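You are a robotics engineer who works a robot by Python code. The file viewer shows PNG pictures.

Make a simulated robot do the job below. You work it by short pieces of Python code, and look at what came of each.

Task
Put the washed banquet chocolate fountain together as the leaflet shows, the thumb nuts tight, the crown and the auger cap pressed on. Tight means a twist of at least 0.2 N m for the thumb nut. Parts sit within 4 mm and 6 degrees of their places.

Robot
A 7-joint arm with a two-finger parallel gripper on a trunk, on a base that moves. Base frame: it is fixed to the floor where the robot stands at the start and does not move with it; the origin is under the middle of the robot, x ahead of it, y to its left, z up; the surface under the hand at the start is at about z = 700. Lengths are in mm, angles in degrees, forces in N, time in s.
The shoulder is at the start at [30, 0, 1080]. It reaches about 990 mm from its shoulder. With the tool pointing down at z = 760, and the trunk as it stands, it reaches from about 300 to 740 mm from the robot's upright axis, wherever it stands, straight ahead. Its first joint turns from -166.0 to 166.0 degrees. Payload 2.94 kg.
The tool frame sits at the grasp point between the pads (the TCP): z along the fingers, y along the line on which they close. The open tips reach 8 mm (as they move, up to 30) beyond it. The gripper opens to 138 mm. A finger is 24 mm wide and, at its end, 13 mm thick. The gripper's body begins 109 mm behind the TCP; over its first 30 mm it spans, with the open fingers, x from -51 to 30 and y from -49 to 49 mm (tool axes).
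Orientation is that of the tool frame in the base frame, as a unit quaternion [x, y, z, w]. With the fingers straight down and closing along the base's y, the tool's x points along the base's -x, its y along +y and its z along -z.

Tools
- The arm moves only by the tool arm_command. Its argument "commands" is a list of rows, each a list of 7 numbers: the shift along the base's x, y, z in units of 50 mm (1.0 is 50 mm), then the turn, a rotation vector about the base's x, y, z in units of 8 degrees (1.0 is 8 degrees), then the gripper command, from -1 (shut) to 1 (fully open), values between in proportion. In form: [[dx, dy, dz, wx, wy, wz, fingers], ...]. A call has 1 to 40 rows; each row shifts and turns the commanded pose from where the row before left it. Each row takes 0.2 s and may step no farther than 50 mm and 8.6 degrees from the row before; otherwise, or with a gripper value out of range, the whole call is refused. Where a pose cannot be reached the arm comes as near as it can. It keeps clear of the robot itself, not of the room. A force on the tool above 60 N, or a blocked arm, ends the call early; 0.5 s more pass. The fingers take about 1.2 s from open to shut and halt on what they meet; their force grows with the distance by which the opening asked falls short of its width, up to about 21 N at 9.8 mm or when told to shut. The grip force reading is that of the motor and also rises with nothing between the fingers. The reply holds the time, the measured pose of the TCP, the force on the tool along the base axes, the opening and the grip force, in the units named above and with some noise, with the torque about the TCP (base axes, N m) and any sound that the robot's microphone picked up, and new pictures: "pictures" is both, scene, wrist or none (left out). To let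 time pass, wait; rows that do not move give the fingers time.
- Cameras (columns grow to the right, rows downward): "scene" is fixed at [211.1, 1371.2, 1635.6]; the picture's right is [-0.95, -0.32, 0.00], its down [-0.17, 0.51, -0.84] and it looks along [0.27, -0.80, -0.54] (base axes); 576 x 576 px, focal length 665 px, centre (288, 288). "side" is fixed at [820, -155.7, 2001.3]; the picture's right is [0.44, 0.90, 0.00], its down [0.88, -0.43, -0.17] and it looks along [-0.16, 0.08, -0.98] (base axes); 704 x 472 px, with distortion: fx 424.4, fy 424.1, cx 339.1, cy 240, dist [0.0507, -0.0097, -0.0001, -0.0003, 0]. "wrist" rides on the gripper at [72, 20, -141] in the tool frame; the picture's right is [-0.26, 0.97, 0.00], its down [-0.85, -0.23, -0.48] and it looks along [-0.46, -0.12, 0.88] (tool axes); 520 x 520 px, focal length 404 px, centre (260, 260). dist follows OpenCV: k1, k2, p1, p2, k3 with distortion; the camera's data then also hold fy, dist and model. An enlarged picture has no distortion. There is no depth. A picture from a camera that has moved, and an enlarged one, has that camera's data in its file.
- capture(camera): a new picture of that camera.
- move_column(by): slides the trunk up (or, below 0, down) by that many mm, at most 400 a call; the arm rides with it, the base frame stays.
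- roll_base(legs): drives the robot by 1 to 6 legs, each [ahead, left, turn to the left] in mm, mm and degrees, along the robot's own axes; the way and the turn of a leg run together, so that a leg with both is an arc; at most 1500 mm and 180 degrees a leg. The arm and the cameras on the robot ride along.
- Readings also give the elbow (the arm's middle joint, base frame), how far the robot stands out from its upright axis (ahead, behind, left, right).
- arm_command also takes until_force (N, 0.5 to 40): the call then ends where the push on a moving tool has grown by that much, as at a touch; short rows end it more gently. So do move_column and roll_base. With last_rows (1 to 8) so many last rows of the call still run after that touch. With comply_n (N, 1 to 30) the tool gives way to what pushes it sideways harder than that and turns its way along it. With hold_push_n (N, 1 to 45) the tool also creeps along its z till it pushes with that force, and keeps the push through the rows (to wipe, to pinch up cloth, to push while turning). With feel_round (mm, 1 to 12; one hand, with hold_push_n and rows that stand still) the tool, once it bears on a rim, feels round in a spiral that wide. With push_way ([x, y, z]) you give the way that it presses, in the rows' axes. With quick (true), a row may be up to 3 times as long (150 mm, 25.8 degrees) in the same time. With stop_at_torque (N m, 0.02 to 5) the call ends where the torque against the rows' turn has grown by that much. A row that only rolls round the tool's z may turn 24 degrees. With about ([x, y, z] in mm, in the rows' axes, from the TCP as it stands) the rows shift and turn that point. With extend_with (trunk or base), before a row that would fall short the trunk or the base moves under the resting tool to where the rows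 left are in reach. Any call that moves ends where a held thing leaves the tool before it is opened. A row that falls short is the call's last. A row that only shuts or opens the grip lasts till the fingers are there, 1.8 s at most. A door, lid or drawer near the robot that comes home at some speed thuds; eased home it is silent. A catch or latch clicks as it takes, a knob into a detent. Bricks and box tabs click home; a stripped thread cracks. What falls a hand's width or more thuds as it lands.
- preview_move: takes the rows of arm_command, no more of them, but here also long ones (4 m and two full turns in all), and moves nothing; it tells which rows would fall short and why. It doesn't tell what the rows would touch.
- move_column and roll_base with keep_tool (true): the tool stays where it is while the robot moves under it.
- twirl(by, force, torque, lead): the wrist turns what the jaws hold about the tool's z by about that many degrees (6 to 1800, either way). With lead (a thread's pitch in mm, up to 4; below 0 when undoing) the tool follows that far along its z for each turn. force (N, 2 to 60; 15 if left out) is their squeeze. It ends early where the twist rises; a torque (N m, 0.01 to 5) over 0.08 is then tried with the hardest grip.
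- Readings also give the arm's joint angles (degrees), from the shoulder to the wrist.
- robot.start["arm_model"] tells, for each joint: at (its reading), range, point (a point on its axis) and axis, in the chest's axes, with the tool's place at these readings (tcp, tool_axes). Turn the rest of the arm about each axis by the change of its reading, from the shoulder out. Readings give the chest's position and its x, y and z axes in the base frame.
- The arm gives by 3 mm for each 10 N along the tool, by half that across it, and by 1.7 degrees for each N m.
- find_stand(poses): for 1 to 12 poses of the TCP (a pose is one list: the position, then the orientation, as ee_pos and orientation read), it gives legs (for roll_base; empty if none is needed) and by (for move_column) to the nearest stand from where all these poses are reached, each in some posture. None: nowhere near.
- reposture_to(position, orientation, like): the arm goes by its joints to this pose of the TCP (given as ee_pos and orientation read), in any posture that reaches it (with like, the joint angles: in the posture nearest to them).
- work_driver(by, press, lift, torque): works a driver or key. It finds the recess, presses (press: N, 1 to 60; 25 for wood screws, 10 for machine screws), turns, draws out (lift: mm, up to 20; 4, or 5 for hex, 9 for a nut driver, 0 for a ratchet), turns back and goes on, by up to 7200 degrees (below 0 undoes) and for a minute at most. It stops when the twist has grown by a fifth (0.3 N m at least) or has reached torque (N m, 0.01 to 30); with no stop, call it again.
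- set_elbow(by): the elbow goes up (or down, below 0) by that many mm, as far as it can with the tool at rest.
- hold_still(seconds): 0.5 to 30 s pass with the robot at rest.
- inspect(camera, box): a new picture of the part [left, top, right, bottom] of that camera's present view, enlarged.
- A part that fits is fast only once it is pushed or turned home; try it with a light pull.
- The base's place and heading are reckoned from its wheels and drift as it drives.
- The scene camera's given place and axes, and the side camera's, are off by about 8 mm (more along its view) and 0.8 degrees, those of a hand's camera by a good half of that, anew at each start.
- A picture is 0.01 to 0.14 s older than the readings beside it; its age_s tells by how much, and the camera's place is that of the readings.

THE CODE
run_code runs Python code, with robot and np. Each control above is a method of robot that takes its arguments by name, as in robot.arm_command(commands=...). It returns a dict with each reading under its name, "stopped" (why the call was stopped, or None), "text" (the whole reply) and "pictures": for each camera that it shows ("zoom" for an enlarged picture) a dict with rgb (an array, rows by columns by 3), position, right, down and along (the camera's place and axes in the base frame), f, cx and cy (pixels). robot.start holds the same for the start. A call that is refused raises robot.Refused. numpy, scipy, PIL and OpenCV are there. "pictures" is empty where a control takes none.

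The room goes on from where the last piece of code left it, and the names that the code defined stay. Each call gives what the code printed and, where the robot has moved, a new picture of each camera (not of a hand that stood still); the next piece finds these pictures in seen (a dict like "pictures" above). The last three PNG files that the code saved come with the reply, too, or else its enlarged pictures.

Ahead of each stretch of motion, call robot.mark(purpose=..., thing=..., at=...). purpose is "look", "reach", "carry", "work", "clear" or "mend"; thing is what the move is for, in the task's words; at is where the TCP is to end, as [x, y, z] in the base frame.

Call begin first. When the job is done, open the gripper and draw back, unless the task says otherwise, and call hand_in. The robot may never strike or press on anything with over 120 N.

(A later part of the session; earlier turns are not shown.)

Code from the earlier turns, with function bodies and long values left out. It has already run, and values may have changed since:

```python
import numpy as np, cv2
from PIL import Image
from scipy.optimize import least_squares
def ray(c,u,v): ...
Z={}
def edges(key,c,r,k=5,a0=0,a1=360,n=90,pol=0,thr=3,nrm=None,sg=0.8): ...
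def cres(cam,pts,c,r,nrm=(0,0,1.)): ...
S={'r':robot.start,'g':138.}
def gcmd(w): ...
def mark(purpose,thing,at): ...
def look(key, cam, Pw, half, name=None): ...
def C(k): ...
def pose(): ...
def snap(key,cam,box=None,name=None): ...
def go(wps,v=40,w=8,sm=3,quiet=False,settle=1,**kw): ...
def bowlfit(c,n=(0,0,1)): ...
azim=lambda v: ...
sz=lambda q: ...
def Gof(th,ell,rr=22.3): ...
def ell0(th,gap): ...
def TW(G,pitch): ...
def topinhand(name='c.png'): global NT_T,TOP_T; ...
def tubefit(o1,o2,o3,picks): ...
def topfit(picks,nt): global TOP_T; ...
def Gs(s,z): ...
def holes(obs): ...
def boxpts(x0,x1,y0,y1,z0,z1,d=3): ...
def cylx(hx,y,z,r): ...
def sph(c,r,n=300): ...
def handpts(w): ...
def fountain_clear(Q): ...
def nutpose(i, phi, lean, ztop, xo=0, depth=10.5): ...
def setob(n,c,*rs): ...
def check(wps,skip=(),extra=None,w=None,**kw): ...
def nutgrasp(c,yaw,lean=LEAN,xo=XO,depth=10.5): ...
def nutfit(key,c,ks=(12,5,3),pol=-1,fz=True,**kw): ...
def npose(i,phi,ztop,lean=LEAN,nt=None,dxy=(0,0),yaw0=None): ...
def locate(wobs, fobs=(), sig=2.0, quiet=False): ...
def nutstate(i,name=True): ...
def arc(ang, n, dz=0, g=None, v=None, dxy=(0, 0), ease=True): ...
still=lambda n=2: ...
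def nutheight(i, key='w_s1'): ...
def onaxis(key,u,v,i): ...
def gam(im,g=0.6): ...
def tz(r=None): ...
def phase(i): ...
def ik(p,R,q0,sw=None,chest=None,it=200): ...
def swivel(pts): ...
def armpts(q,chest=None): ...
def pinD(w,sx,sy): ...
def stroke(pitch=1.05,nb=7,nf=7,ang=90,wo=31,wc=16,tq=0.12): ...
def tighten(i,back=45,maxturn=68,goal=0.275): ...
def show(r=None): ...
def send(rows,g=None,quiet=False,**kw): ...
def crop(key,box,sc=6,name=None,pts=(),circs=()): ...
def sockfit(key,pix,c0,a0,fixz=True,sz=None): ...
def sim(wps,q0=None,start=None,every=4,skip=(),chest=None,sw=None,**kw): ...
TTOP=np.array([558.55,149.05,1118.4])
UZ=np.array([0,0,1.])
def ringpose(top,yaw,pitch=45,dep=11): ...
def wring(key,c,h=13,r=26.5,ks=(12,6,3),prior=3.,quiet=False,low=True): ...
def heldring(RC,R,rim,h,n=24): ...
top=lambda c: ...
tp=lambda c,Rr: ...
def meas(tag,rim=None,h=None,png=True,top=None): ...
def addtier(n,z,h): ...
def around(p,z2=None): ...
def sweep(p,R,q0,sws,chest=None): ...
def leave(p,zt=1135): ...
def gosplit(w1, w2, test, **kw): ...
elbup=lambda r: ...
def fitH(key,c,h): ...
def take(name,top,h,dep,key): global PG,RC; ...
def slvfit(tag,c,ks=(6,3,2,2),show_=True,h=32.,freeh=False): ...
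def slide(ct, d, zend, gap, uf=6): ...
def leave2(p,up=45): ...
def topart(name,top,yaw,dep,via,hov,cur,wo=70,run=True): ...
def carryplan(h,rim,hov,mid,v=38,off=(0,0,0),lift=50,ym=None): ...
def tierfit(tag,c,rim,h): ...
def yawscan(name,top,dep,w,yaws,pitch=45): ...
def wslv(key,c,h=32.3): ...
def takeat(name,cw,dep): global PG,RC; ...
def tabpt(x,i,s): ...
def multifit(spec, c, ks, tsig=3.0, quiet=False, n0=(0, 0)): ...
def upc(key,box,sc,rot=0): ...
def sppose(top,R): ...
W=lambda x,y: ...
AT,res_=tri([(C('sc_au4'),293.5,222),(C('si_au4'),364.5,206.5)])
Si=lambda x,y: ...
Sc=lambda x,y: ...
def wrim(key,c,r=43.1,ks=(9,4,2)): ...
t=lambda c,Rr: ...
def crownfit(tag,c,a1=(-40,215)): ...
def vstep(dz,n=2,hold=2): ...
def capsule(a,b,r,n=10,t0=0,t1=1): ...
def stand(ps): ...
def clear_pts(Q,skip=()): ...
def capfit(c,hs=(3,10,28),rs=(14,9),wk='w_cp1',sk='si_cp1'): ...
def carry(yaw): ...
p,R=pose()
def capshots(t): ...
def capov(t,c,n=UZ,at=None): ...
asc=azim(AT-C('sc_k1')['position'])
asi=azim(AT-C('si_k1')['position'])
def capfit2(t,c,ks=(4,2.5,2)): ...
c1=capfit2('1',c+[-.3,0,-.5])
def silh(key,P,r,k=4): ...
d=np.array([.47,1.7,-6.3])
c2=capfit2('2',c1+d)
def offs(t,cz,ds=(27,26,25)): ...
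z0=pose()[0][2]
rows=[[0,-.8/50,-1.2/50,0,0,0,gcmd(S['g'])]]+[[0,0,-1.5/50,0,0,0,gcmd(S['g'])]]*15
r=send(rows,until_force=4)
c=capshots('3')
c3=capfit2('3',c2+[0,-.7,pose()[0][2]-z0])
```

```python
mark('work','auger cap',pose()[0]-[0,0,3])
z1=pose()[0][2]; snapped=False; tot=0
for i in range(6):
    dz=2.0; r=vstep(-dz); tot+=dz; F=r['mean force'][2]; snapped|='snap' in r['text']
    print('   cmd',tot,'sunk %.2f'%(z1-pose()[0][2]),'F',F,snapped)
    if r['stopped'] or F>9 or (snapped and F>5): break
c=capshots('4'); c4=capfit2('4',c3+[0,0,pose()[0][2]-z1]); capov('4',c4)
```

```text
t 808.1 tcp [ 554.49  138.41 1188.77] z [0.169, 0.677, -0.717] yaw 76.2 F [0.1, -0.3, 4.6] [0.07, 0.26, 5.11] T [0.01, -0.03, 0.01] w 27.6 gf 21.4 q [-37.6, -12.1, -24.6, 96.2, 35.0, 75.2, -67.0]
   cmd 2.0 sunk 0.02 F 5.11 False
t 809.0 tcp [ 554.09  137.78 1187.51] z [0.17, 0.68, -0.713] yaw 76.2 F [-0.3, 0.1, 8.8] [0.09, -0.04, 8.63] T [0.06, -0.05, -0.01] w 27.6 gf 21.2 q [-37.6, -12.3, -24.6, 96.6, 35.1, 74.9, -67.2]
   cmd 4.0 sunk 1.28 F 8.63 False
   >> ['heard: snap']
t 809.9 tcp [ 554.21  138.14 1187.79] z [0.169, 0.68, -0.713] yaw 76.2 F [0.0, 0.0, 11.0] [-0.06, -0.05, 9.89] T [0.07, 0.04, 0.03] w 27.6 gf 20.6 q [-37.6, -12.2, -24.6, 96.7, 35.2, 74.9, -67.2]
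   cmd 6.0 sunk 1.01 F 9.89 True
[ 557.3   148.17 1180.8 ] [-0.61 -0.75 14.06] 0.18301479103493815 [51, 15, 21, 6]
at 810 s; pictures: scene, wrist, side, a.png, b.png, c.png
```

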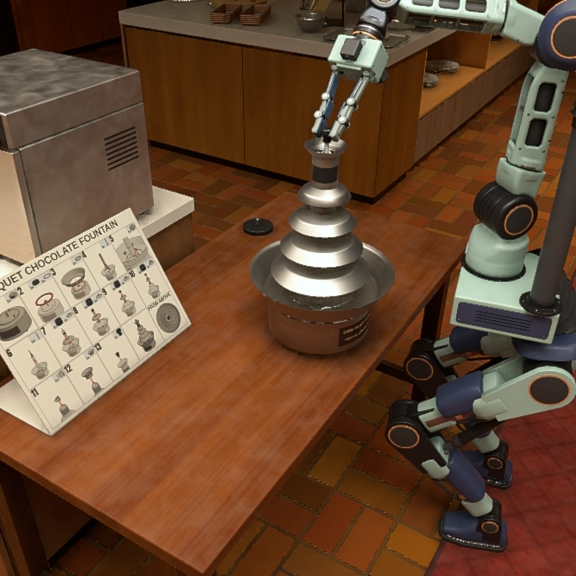

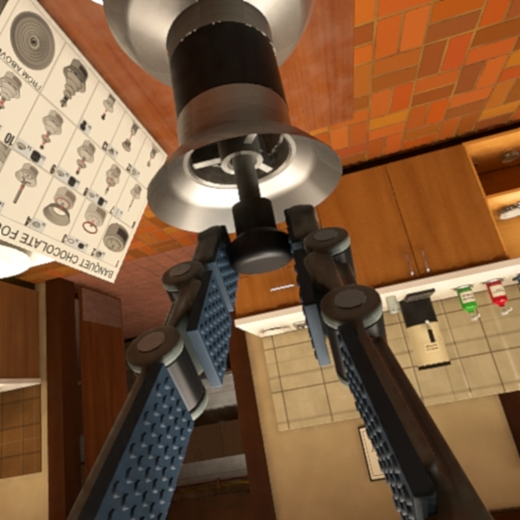

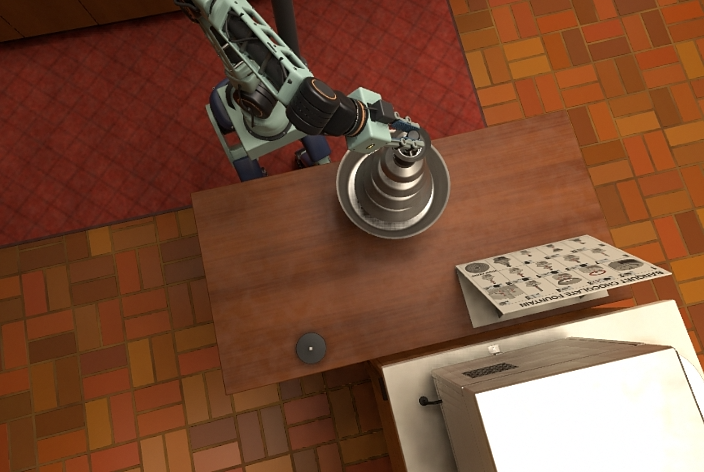

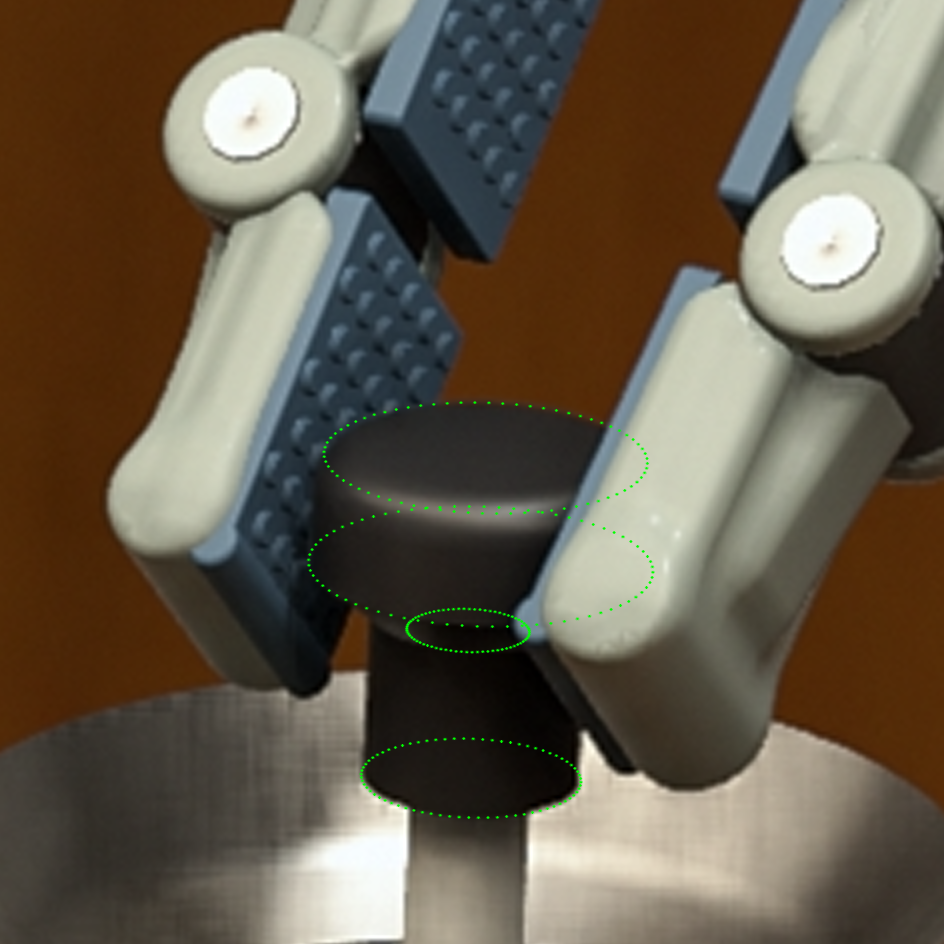

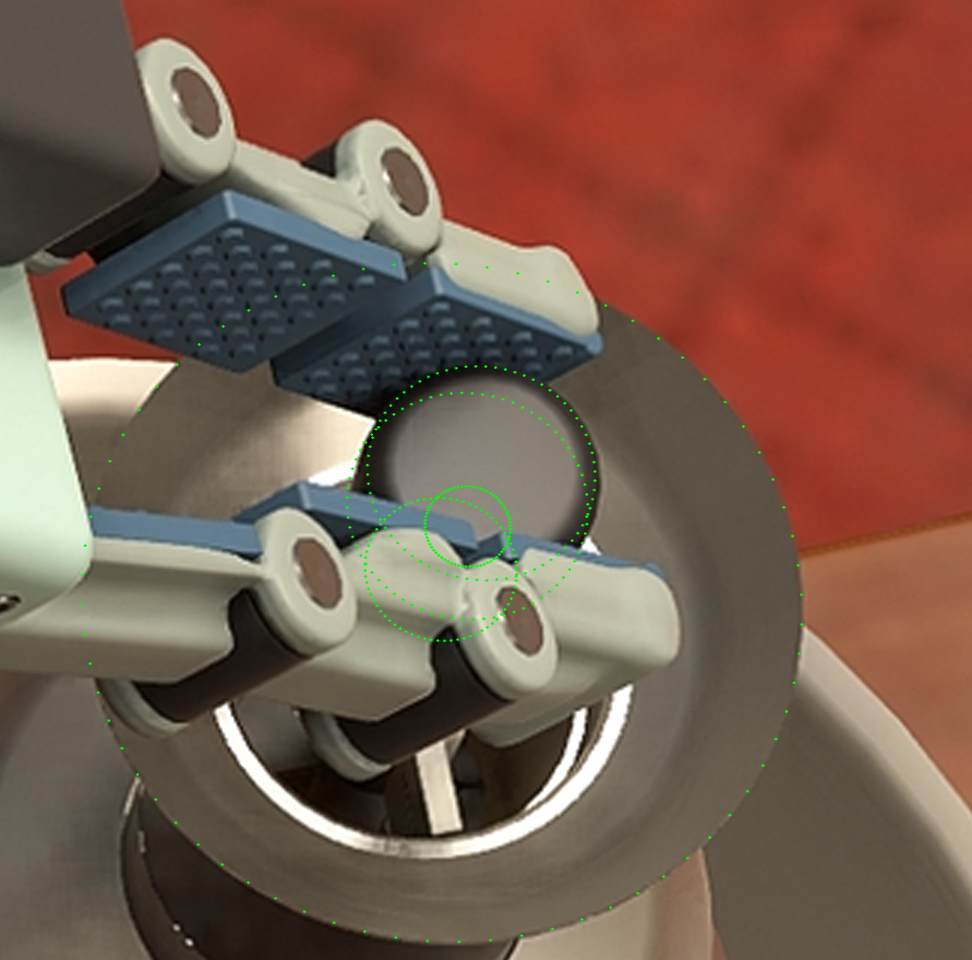

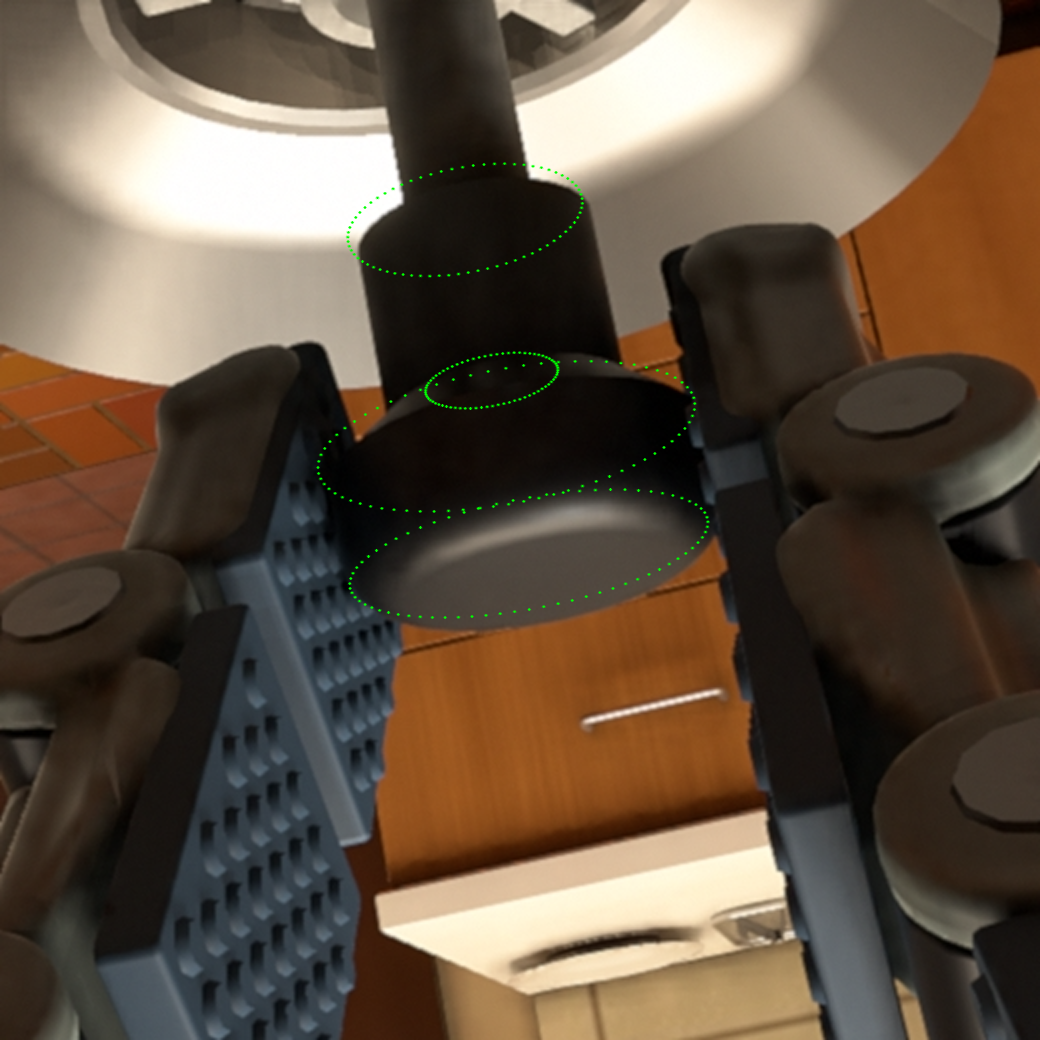

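```python
look('w_fl0','wrist',np.r_[TTOP[:2],1115],30); look('si_fl0','side',np.r_[TTOP[:2],1110],30); look('sc_fl0','scene',np.r_[TTOP[:2],840],50)
r=vstep(-1.5); F5=r['mean force'][2]
capshots('5'); c5=capfit2('5',c4)
if c4[2]-c5[2]<0.5 and F5>11:
    mark('work','auger cap',pose()[0]+[0,0,3])
    r=vstep(9.2,n=4,hold=4)
    capshots('6'); c6=capfit2('6',c5+[0,0,3],ks=(8,4,2))
    look('w_fl1','wrist',np.r_[TTOP[:2],1115],30); look('si_fl1','side',np.r_[TTOP[:2],1110],30); look('sc_fl1','scene',np.r_[TTOP[:2],840],50)
    Image.fromarray(np.hstack([Z['w_fl0']['rgb'],Z['w_fl1']['rgb']])).save('a.png')
    Image.fromarray(np.hstack([cv2.resize(Z[k]['rgb'][130:350,240:460],None,fx=3.5,fy=3.5,interpolation=cv2.INTER_CUBIC) for k in('si_fl0','si_fl1')])).save('b.png')
    Image.fromarray(np.hstack([Z['sc_fl0']['rgb'],Z['sc_fl1']['rgb']])).save('c.png')
```

```text
t 810.8 tcp [ 554.43  137.3  1187.26] z [0.17, 0.682, -0.712] yaw 76.2 F [-0.8, 0.9, 12.6] [-0.11, 0.6, 12.8] T [0.14, 0.04, 0.0] w 27.6 gf 21.2 q [-37.6, -12.3, -24.7, 96.8, 35.4, 74.8, -67.4]
[ 557.28  147.97 1180.82] [-0.64 -0.95 14.08] 0.17105443834510964 [51, 15, 22, 6]
t 812.5 tcp [ 554.75  138.66 1189.6 ] z [0.167, 0.675, -0.719] yaw 76.1 F [0.5, -0.2, -1.3] [0.15, 0.15, -0.84] T [-0.05, 0.02, 0.03] w 27.6 gf 20.1 q [-37.6, -11.9, -24.4, 95.7, 34.8, 75.6, -66.5]
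[ 558.08  147.35 1183.17] [ 0.16 -1.57 16.44] 0.2327623722493829 [51, 15, 18, 2]
at 813 s; pictures: scene, wrist, side, a.png, b.png, c.png
```

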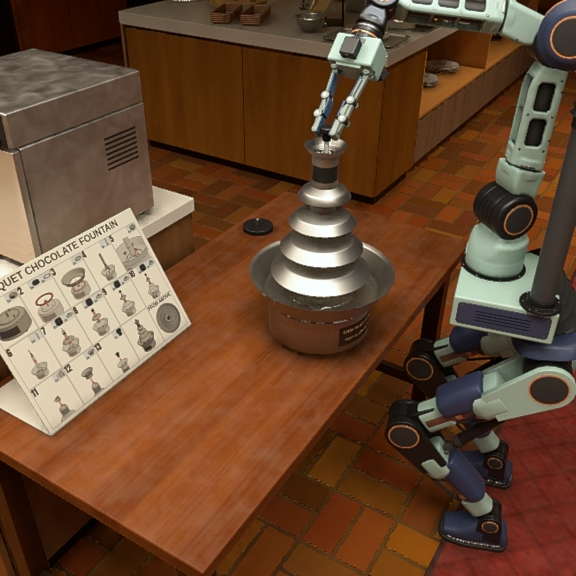

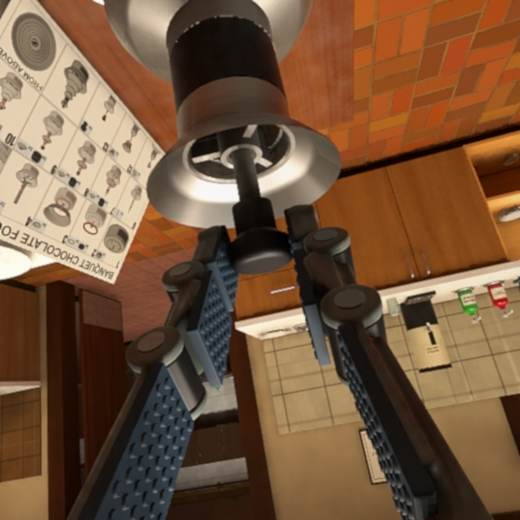

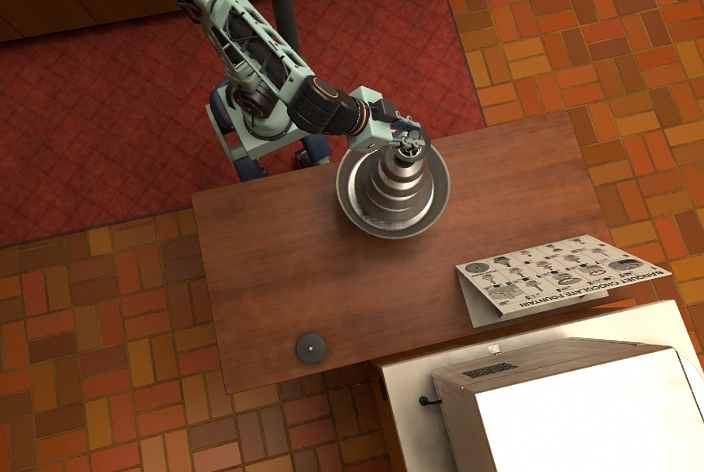

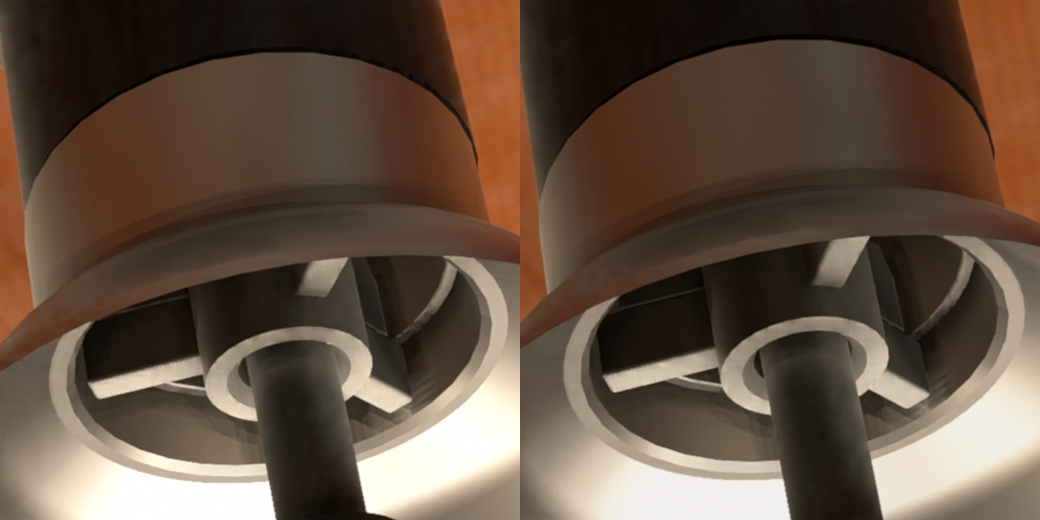

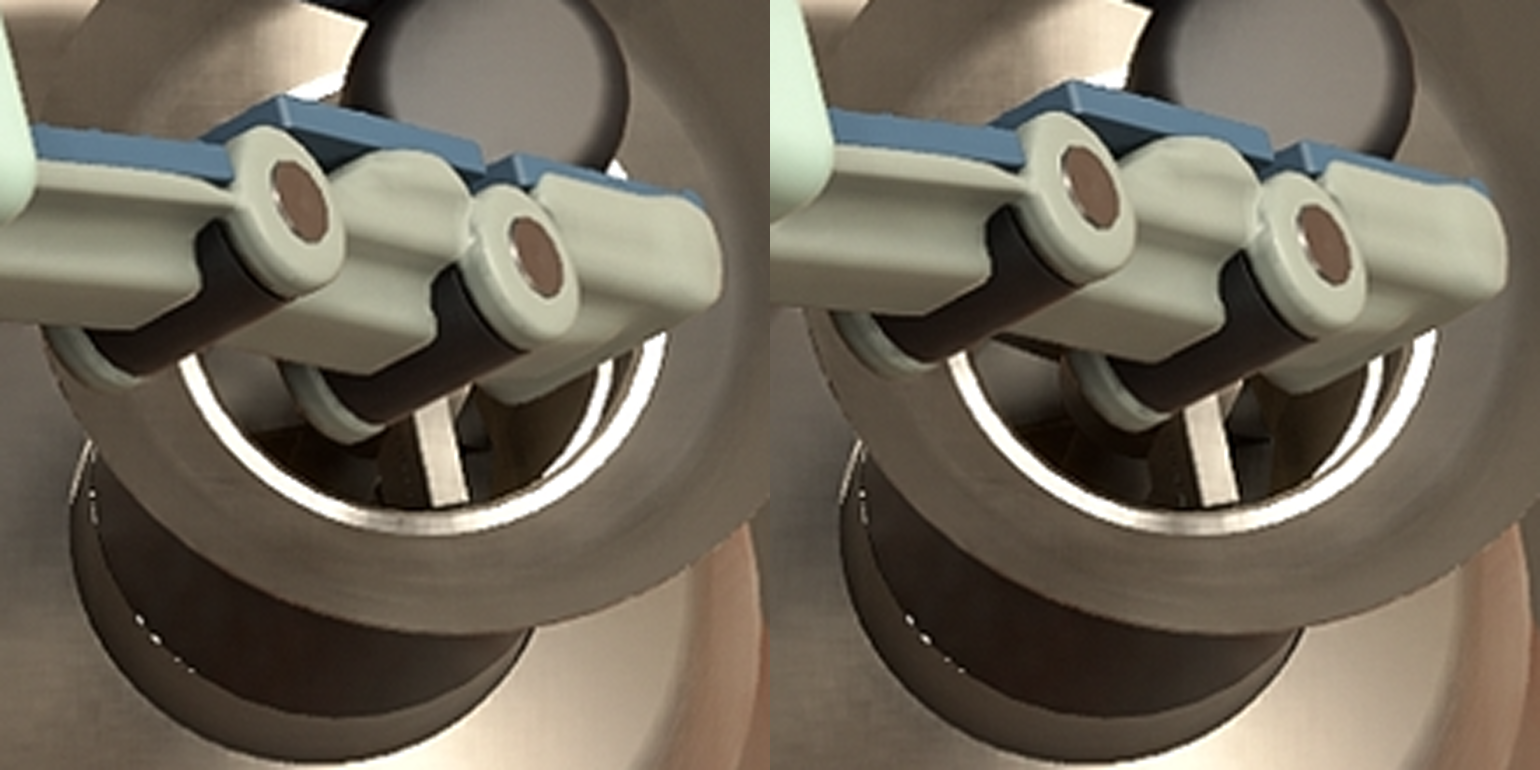

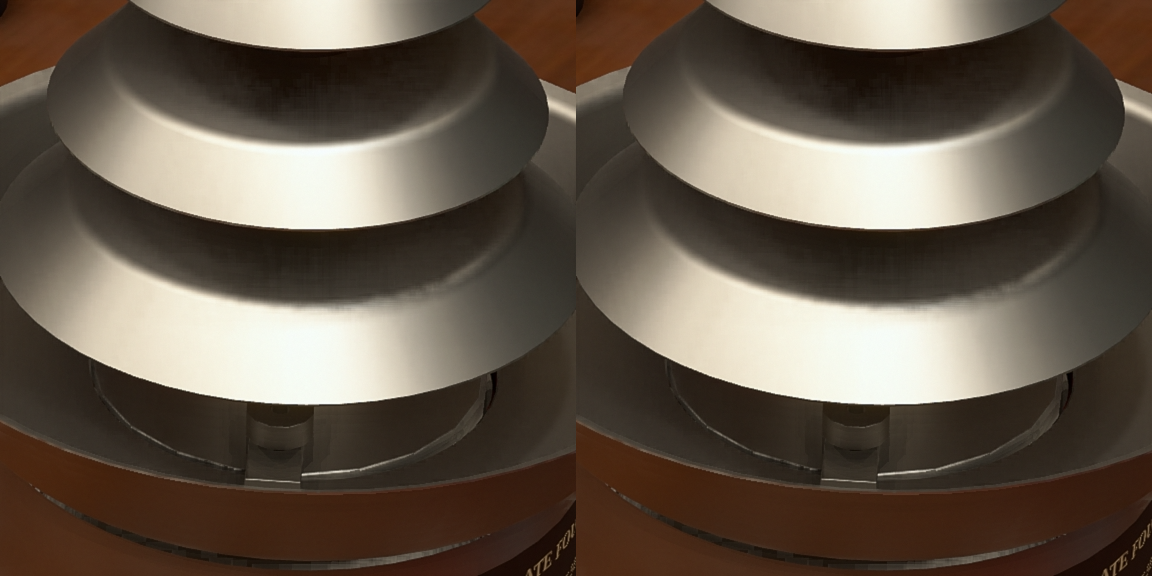

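```python
mark('work','auger cap',pose()[0]-[0,0,2.5])
r=vstep(-4.0,n=2,hold=3)
capshots('7'); c7=capfit2('7',c5); capov('7',c7)
```

```text
t 813.6 tcp [ 554.81  138.46 1186.66] z [0.168, 0.675, -0.718] yaw 76.1 F [-0.2, -0.9, 2.6] [0.27, -0.42, 2.98] T [0.03, -0.01, 0.01] w 27.6 gf 20.6 q [-37.5, -12.0, -24.5, 96.3, 35.0, 75.1, -66.9]
[ 558.13  147.26 1180.28] [ 0.21 -1.66 13.55] 0.22251356400239292 [50, 15, 17, 2]
at 814 s; pictures: scene, wrist, side, a.png, b.png, c.png
```

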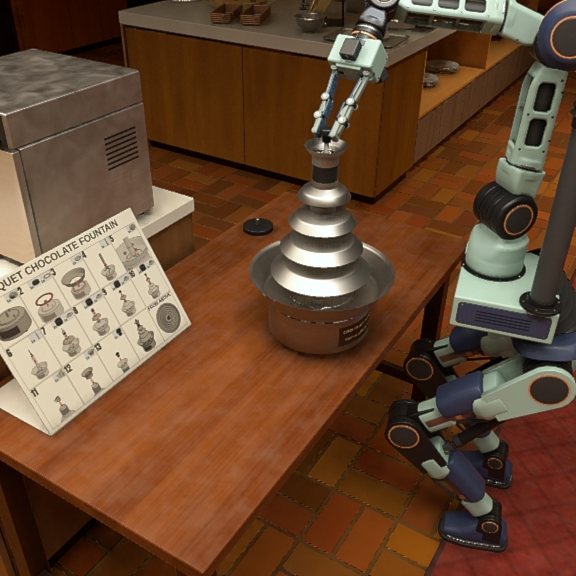

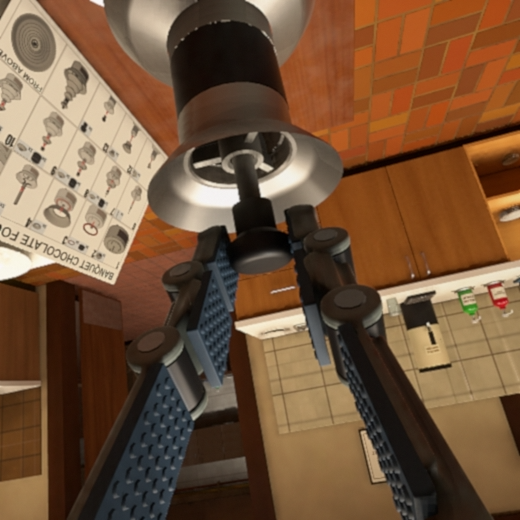

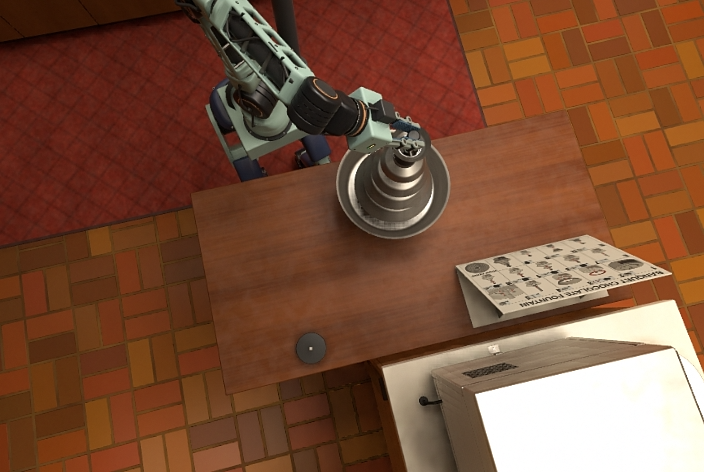

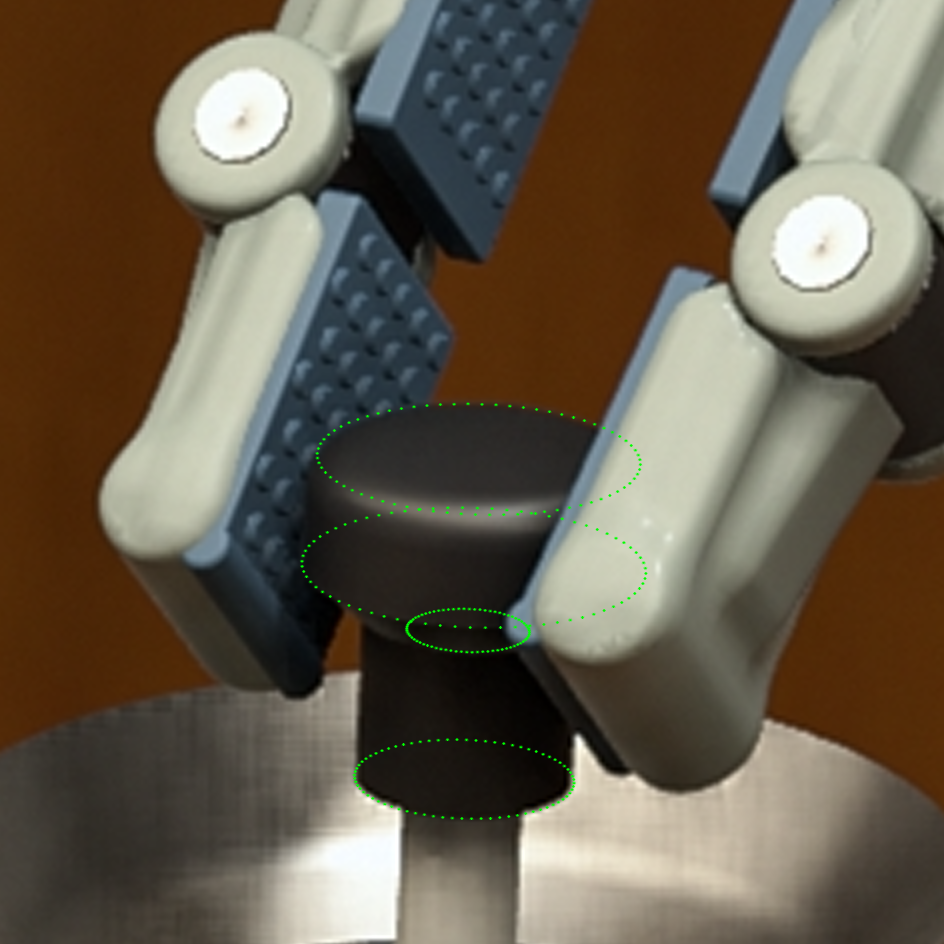

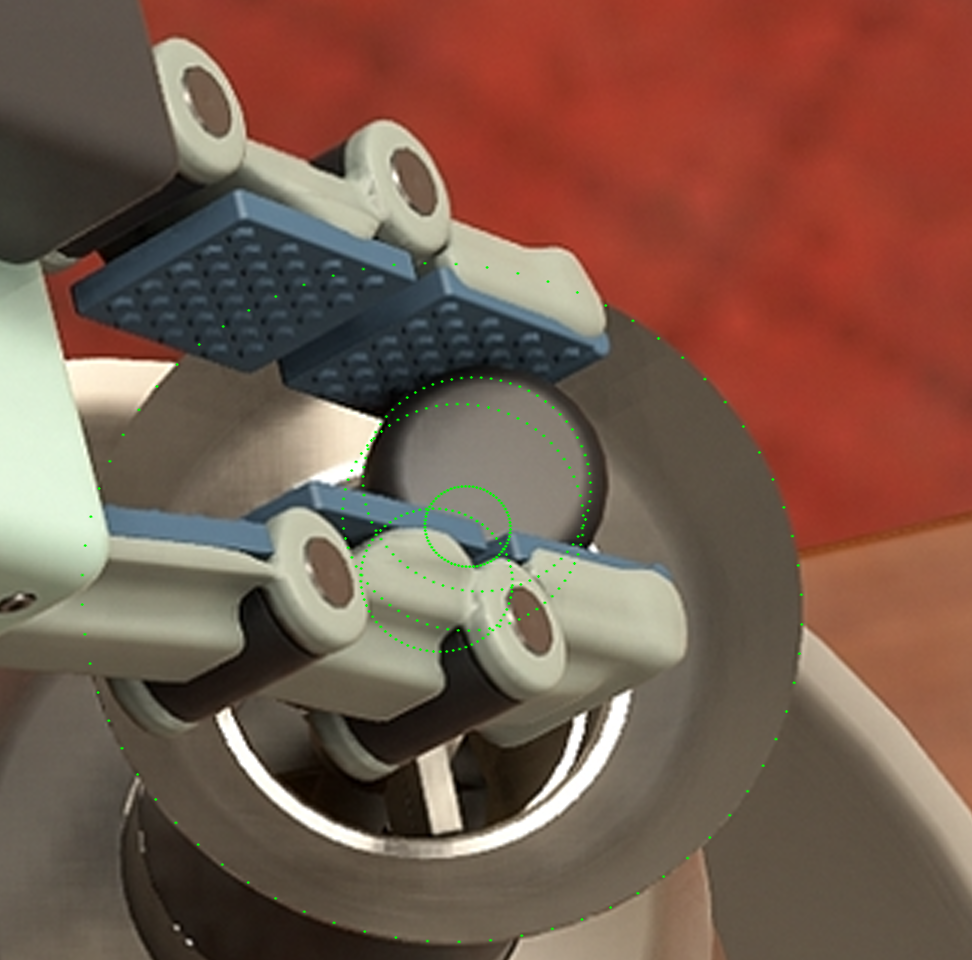

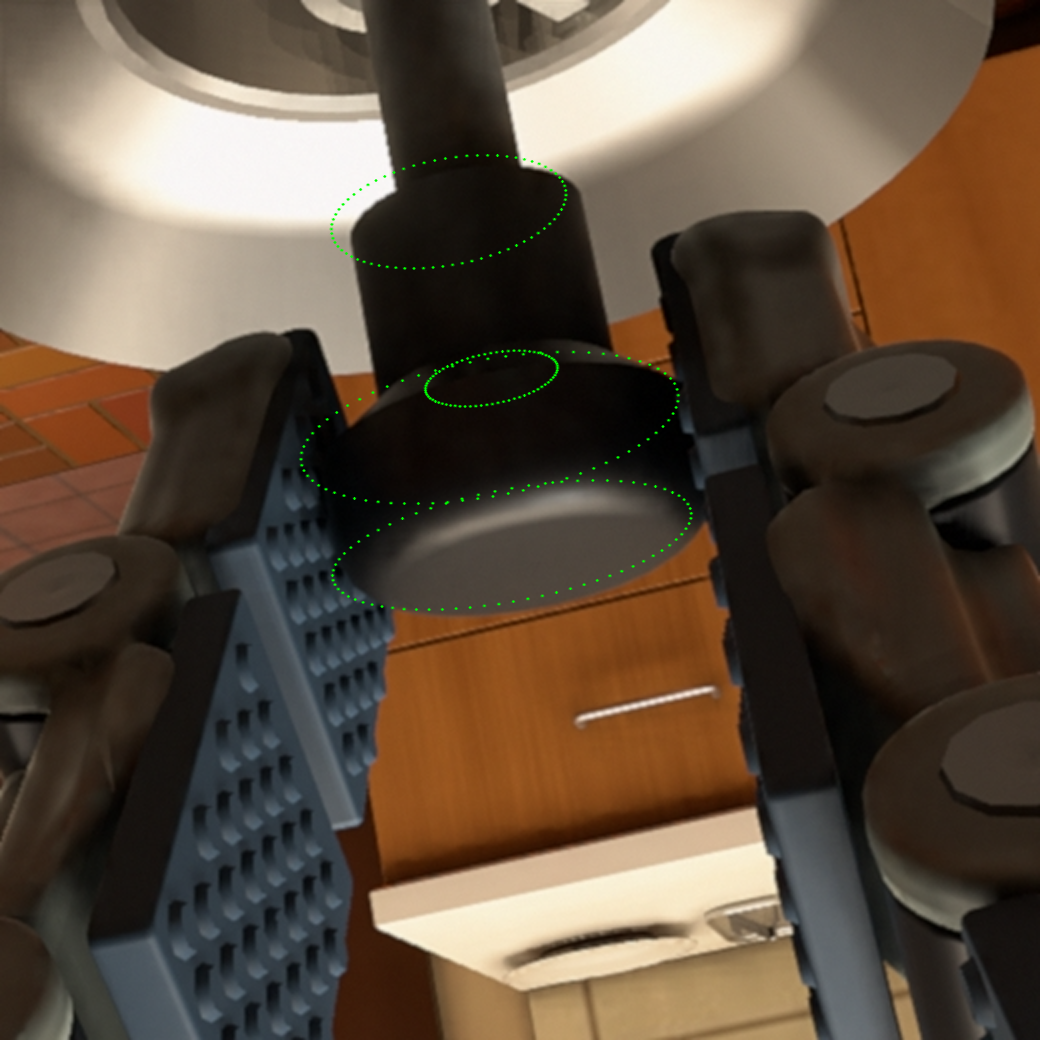

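```python
p,R=pose(); setob('f_cap',AT,(14,1170,1181),(9,1152,1170))
end=np.array([600,10,1262.])
wps=[(p-R[:,2]*30+[0,0,12],None,None,16),(end,None,100,38)]
g0=S['g']; S['g']=52; check(wps); sim(wps,every=3); S['g']=g0
mark('clear','auger cap',end)
send([[0,0,1.0/50,0,0,0,gcmd(13)],[0,0,0,0,0,0,gcmd(52)]],52)
go(wps)
look('sc_end','scene',[558,149,950],270,'a.png'); look('sc_end2','scene',AT-[0,0,15],60,'b.png'); look('si_end','side',[558,149,950],170,'c.png')
```

```text
8 rows [(11.5, 'f_cap', 'tip', 0), (17.7, 'f_cr', 'tip', 0), (19.9, 'auger', 'tip', 0), (36.8, 'f_sp', 'tip', 0)] | every row is in reach
0 [ 554.  136. 1191.] q [-37. -12. -25.  96.  35.  76. -67.] e 0.0 dq 1 sw -9 elbow [ 171. -121. 1319.] wrist [ 508.  -48. 1386.] table 99
3 [ 559.  100. 1225.] q [-36. -11. -29.  88.  36.  84. -68.] e 0.0 dq 4 sw -9 elbow [ 178. -117. 1320.] wrist [ 514.  -84. 1421.] table 99
6 [ 595.   20. 1258.] q [-28.   0. -41.  73.  45. 101. -78.] e 0.0 dq 5 sw 0 elbow [ 232.  -90. 1321.] wrist [ 549. -163. 1453.] table 99
7 [ 600.   10. 1262.] q [-26.   2. -42.  71.  47. 104. -79.] e 0.0 dq 3 sw 2 elbow [ 243.  -86. 1320.] wrist [ 554. -174. 1457.] table 99
t 814.5 tcp [ 554.58  138.58 1186.84] z [0.168, 0.676, -0.718] yaw 76.1 F [-0.6, 0.6, -0.2]  T [0.01, -0.03, 0.01] w 52.1 gf 0.1 q [-37.5, -12.1, -24.4, 96.3, 35.0, 75.1, -66.9]
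t 816.5 tcp [ 599.39   10.16 1261.6 ] z [0.17, 0.674, -0.719] yaw 76.0 F [-0.3, -0.6, 0.0]  T [0.02, 0.0, 0.01] w 100.6 gf 0.0 q [-26.9, 1.6, -42.8, 71.5, 46.7, 103.3, -79.1]
at 817 s; pictures: scene, wrist, side, a.png, b.png, c.png
```

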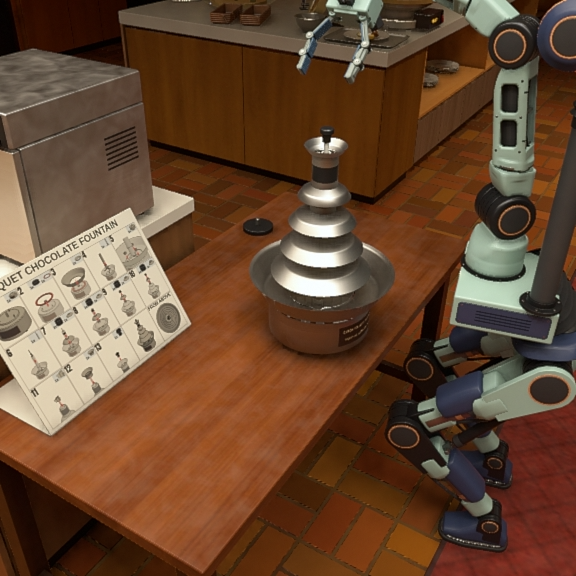

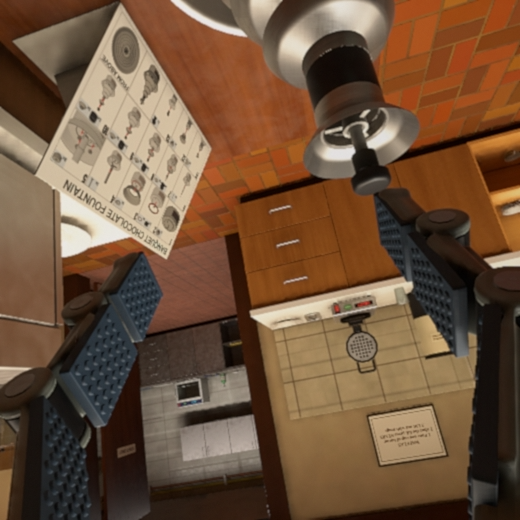

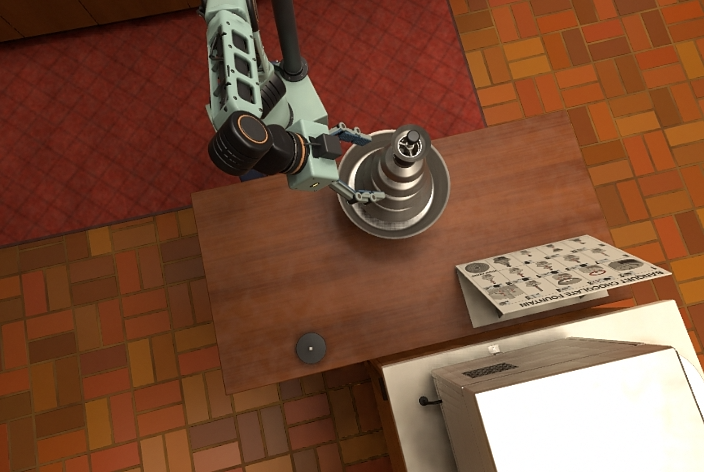

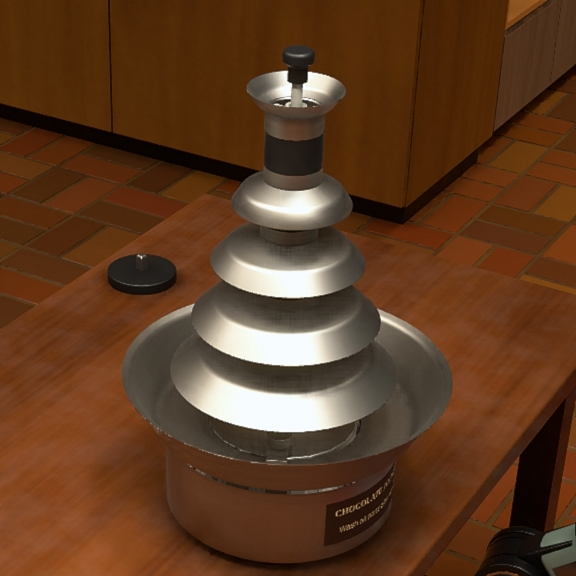

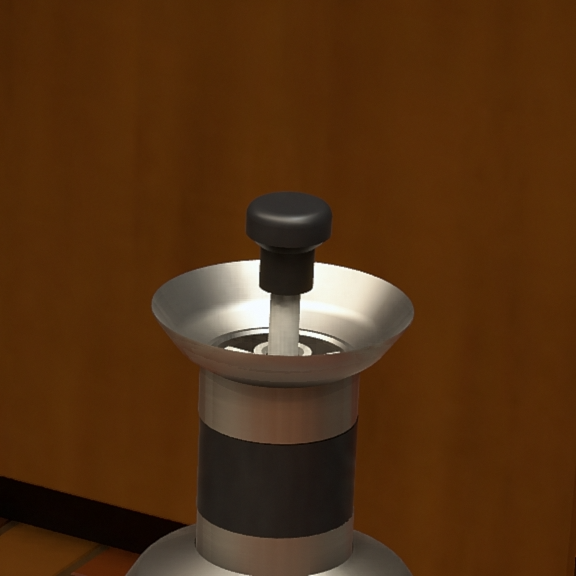

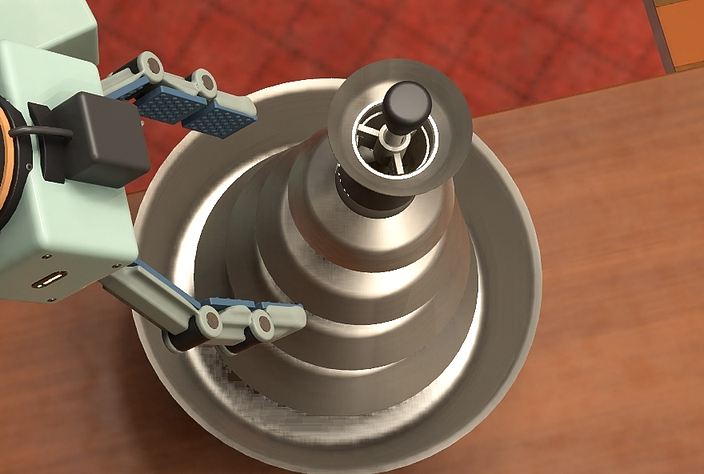

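```python
capshots('8'); c8=capfit2('8',AT+[0,0,14],ks=(5,3,2))
p,R=pose(); Q=np.vstack([p+v@R.T for v in handpts(100).values()]); cl=clear_pts(Q); print(sorted((round(float(v)),k) for k,v in cl.items() if k!='table')[:3])
snap('sc_lf','scene',[96,262,192,358],'a.png')
z=snap('w_lf','wrist',[30,0,230,200]); Image.fromarray(z['rgb'][::-1,::-1]).resize((1040,1040),Image.BICUBIC).save('b.png')
snap('sc_all','scene',[0,200,240,440],'c.png')
```

```text
[ 558.03  147.87 1180.91] [ 0.11 -1.05 14.17] 0.14442933947890718 [51, 15, 26, 6]
[(114, 'f_cap'), (119, 'f_cr'), (130, 'auger')]
at 817 s; pictures: a.png, b.png, c.png
```

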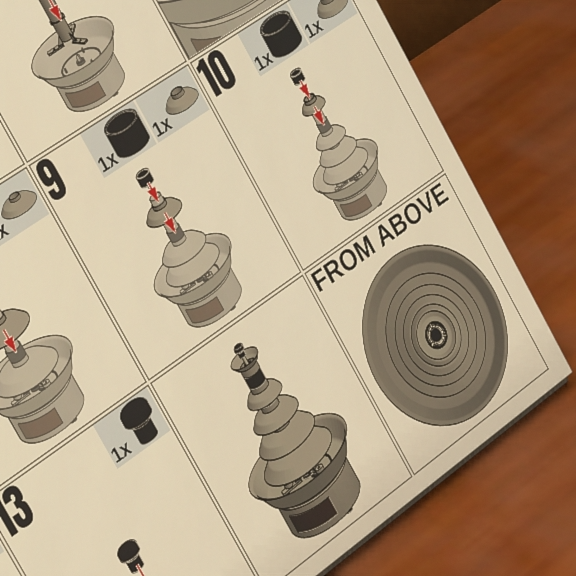

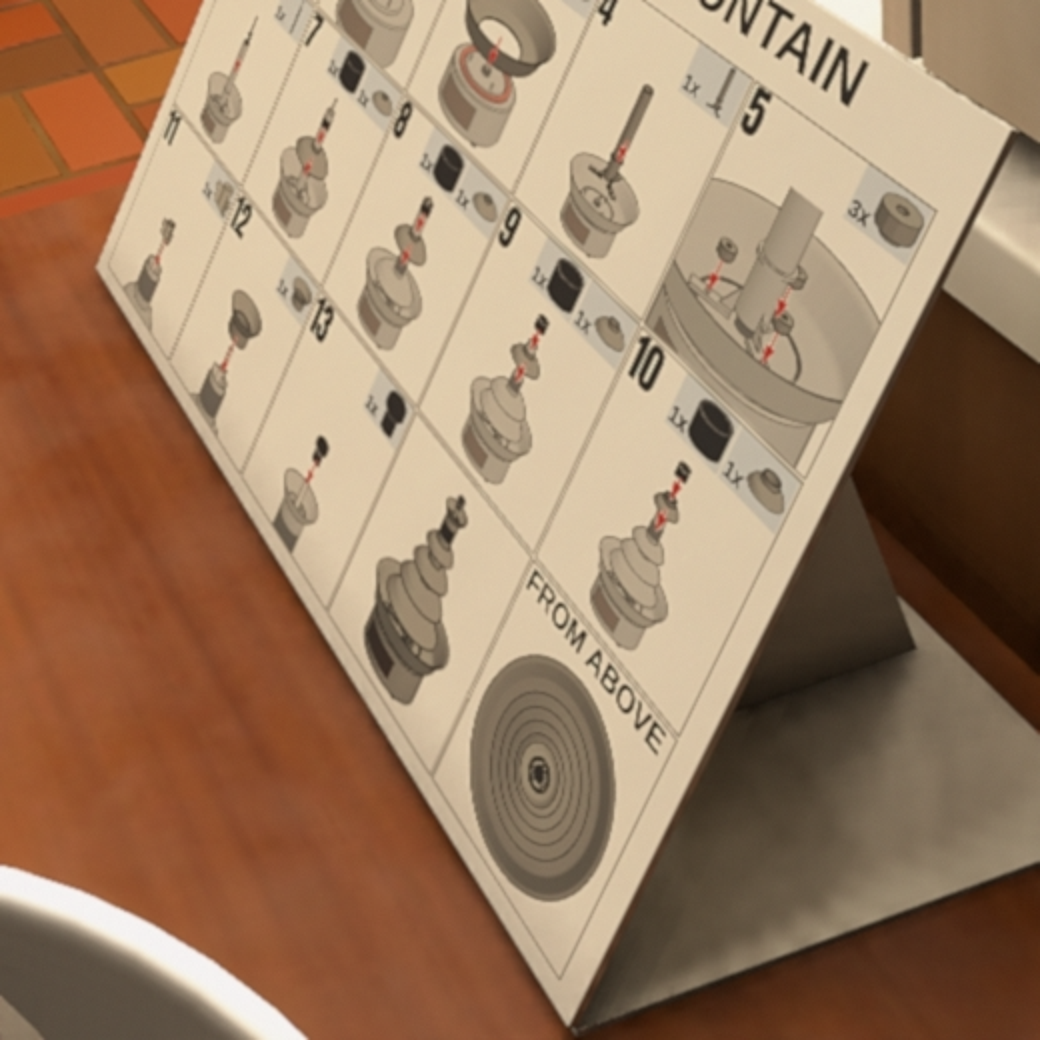

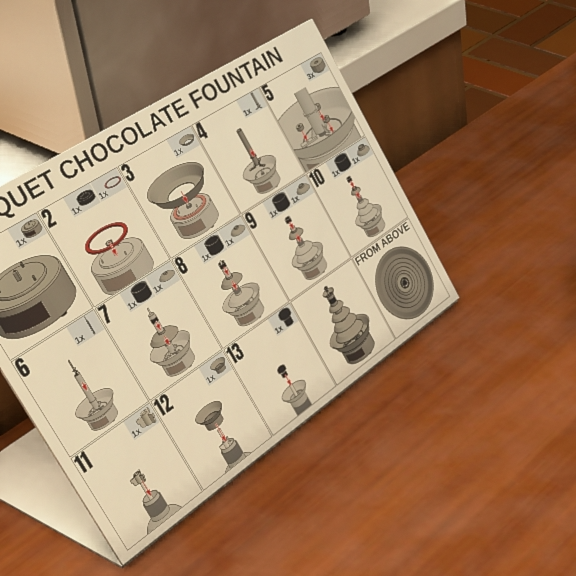

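Request:
hand_in()

```text
Handed in.
```

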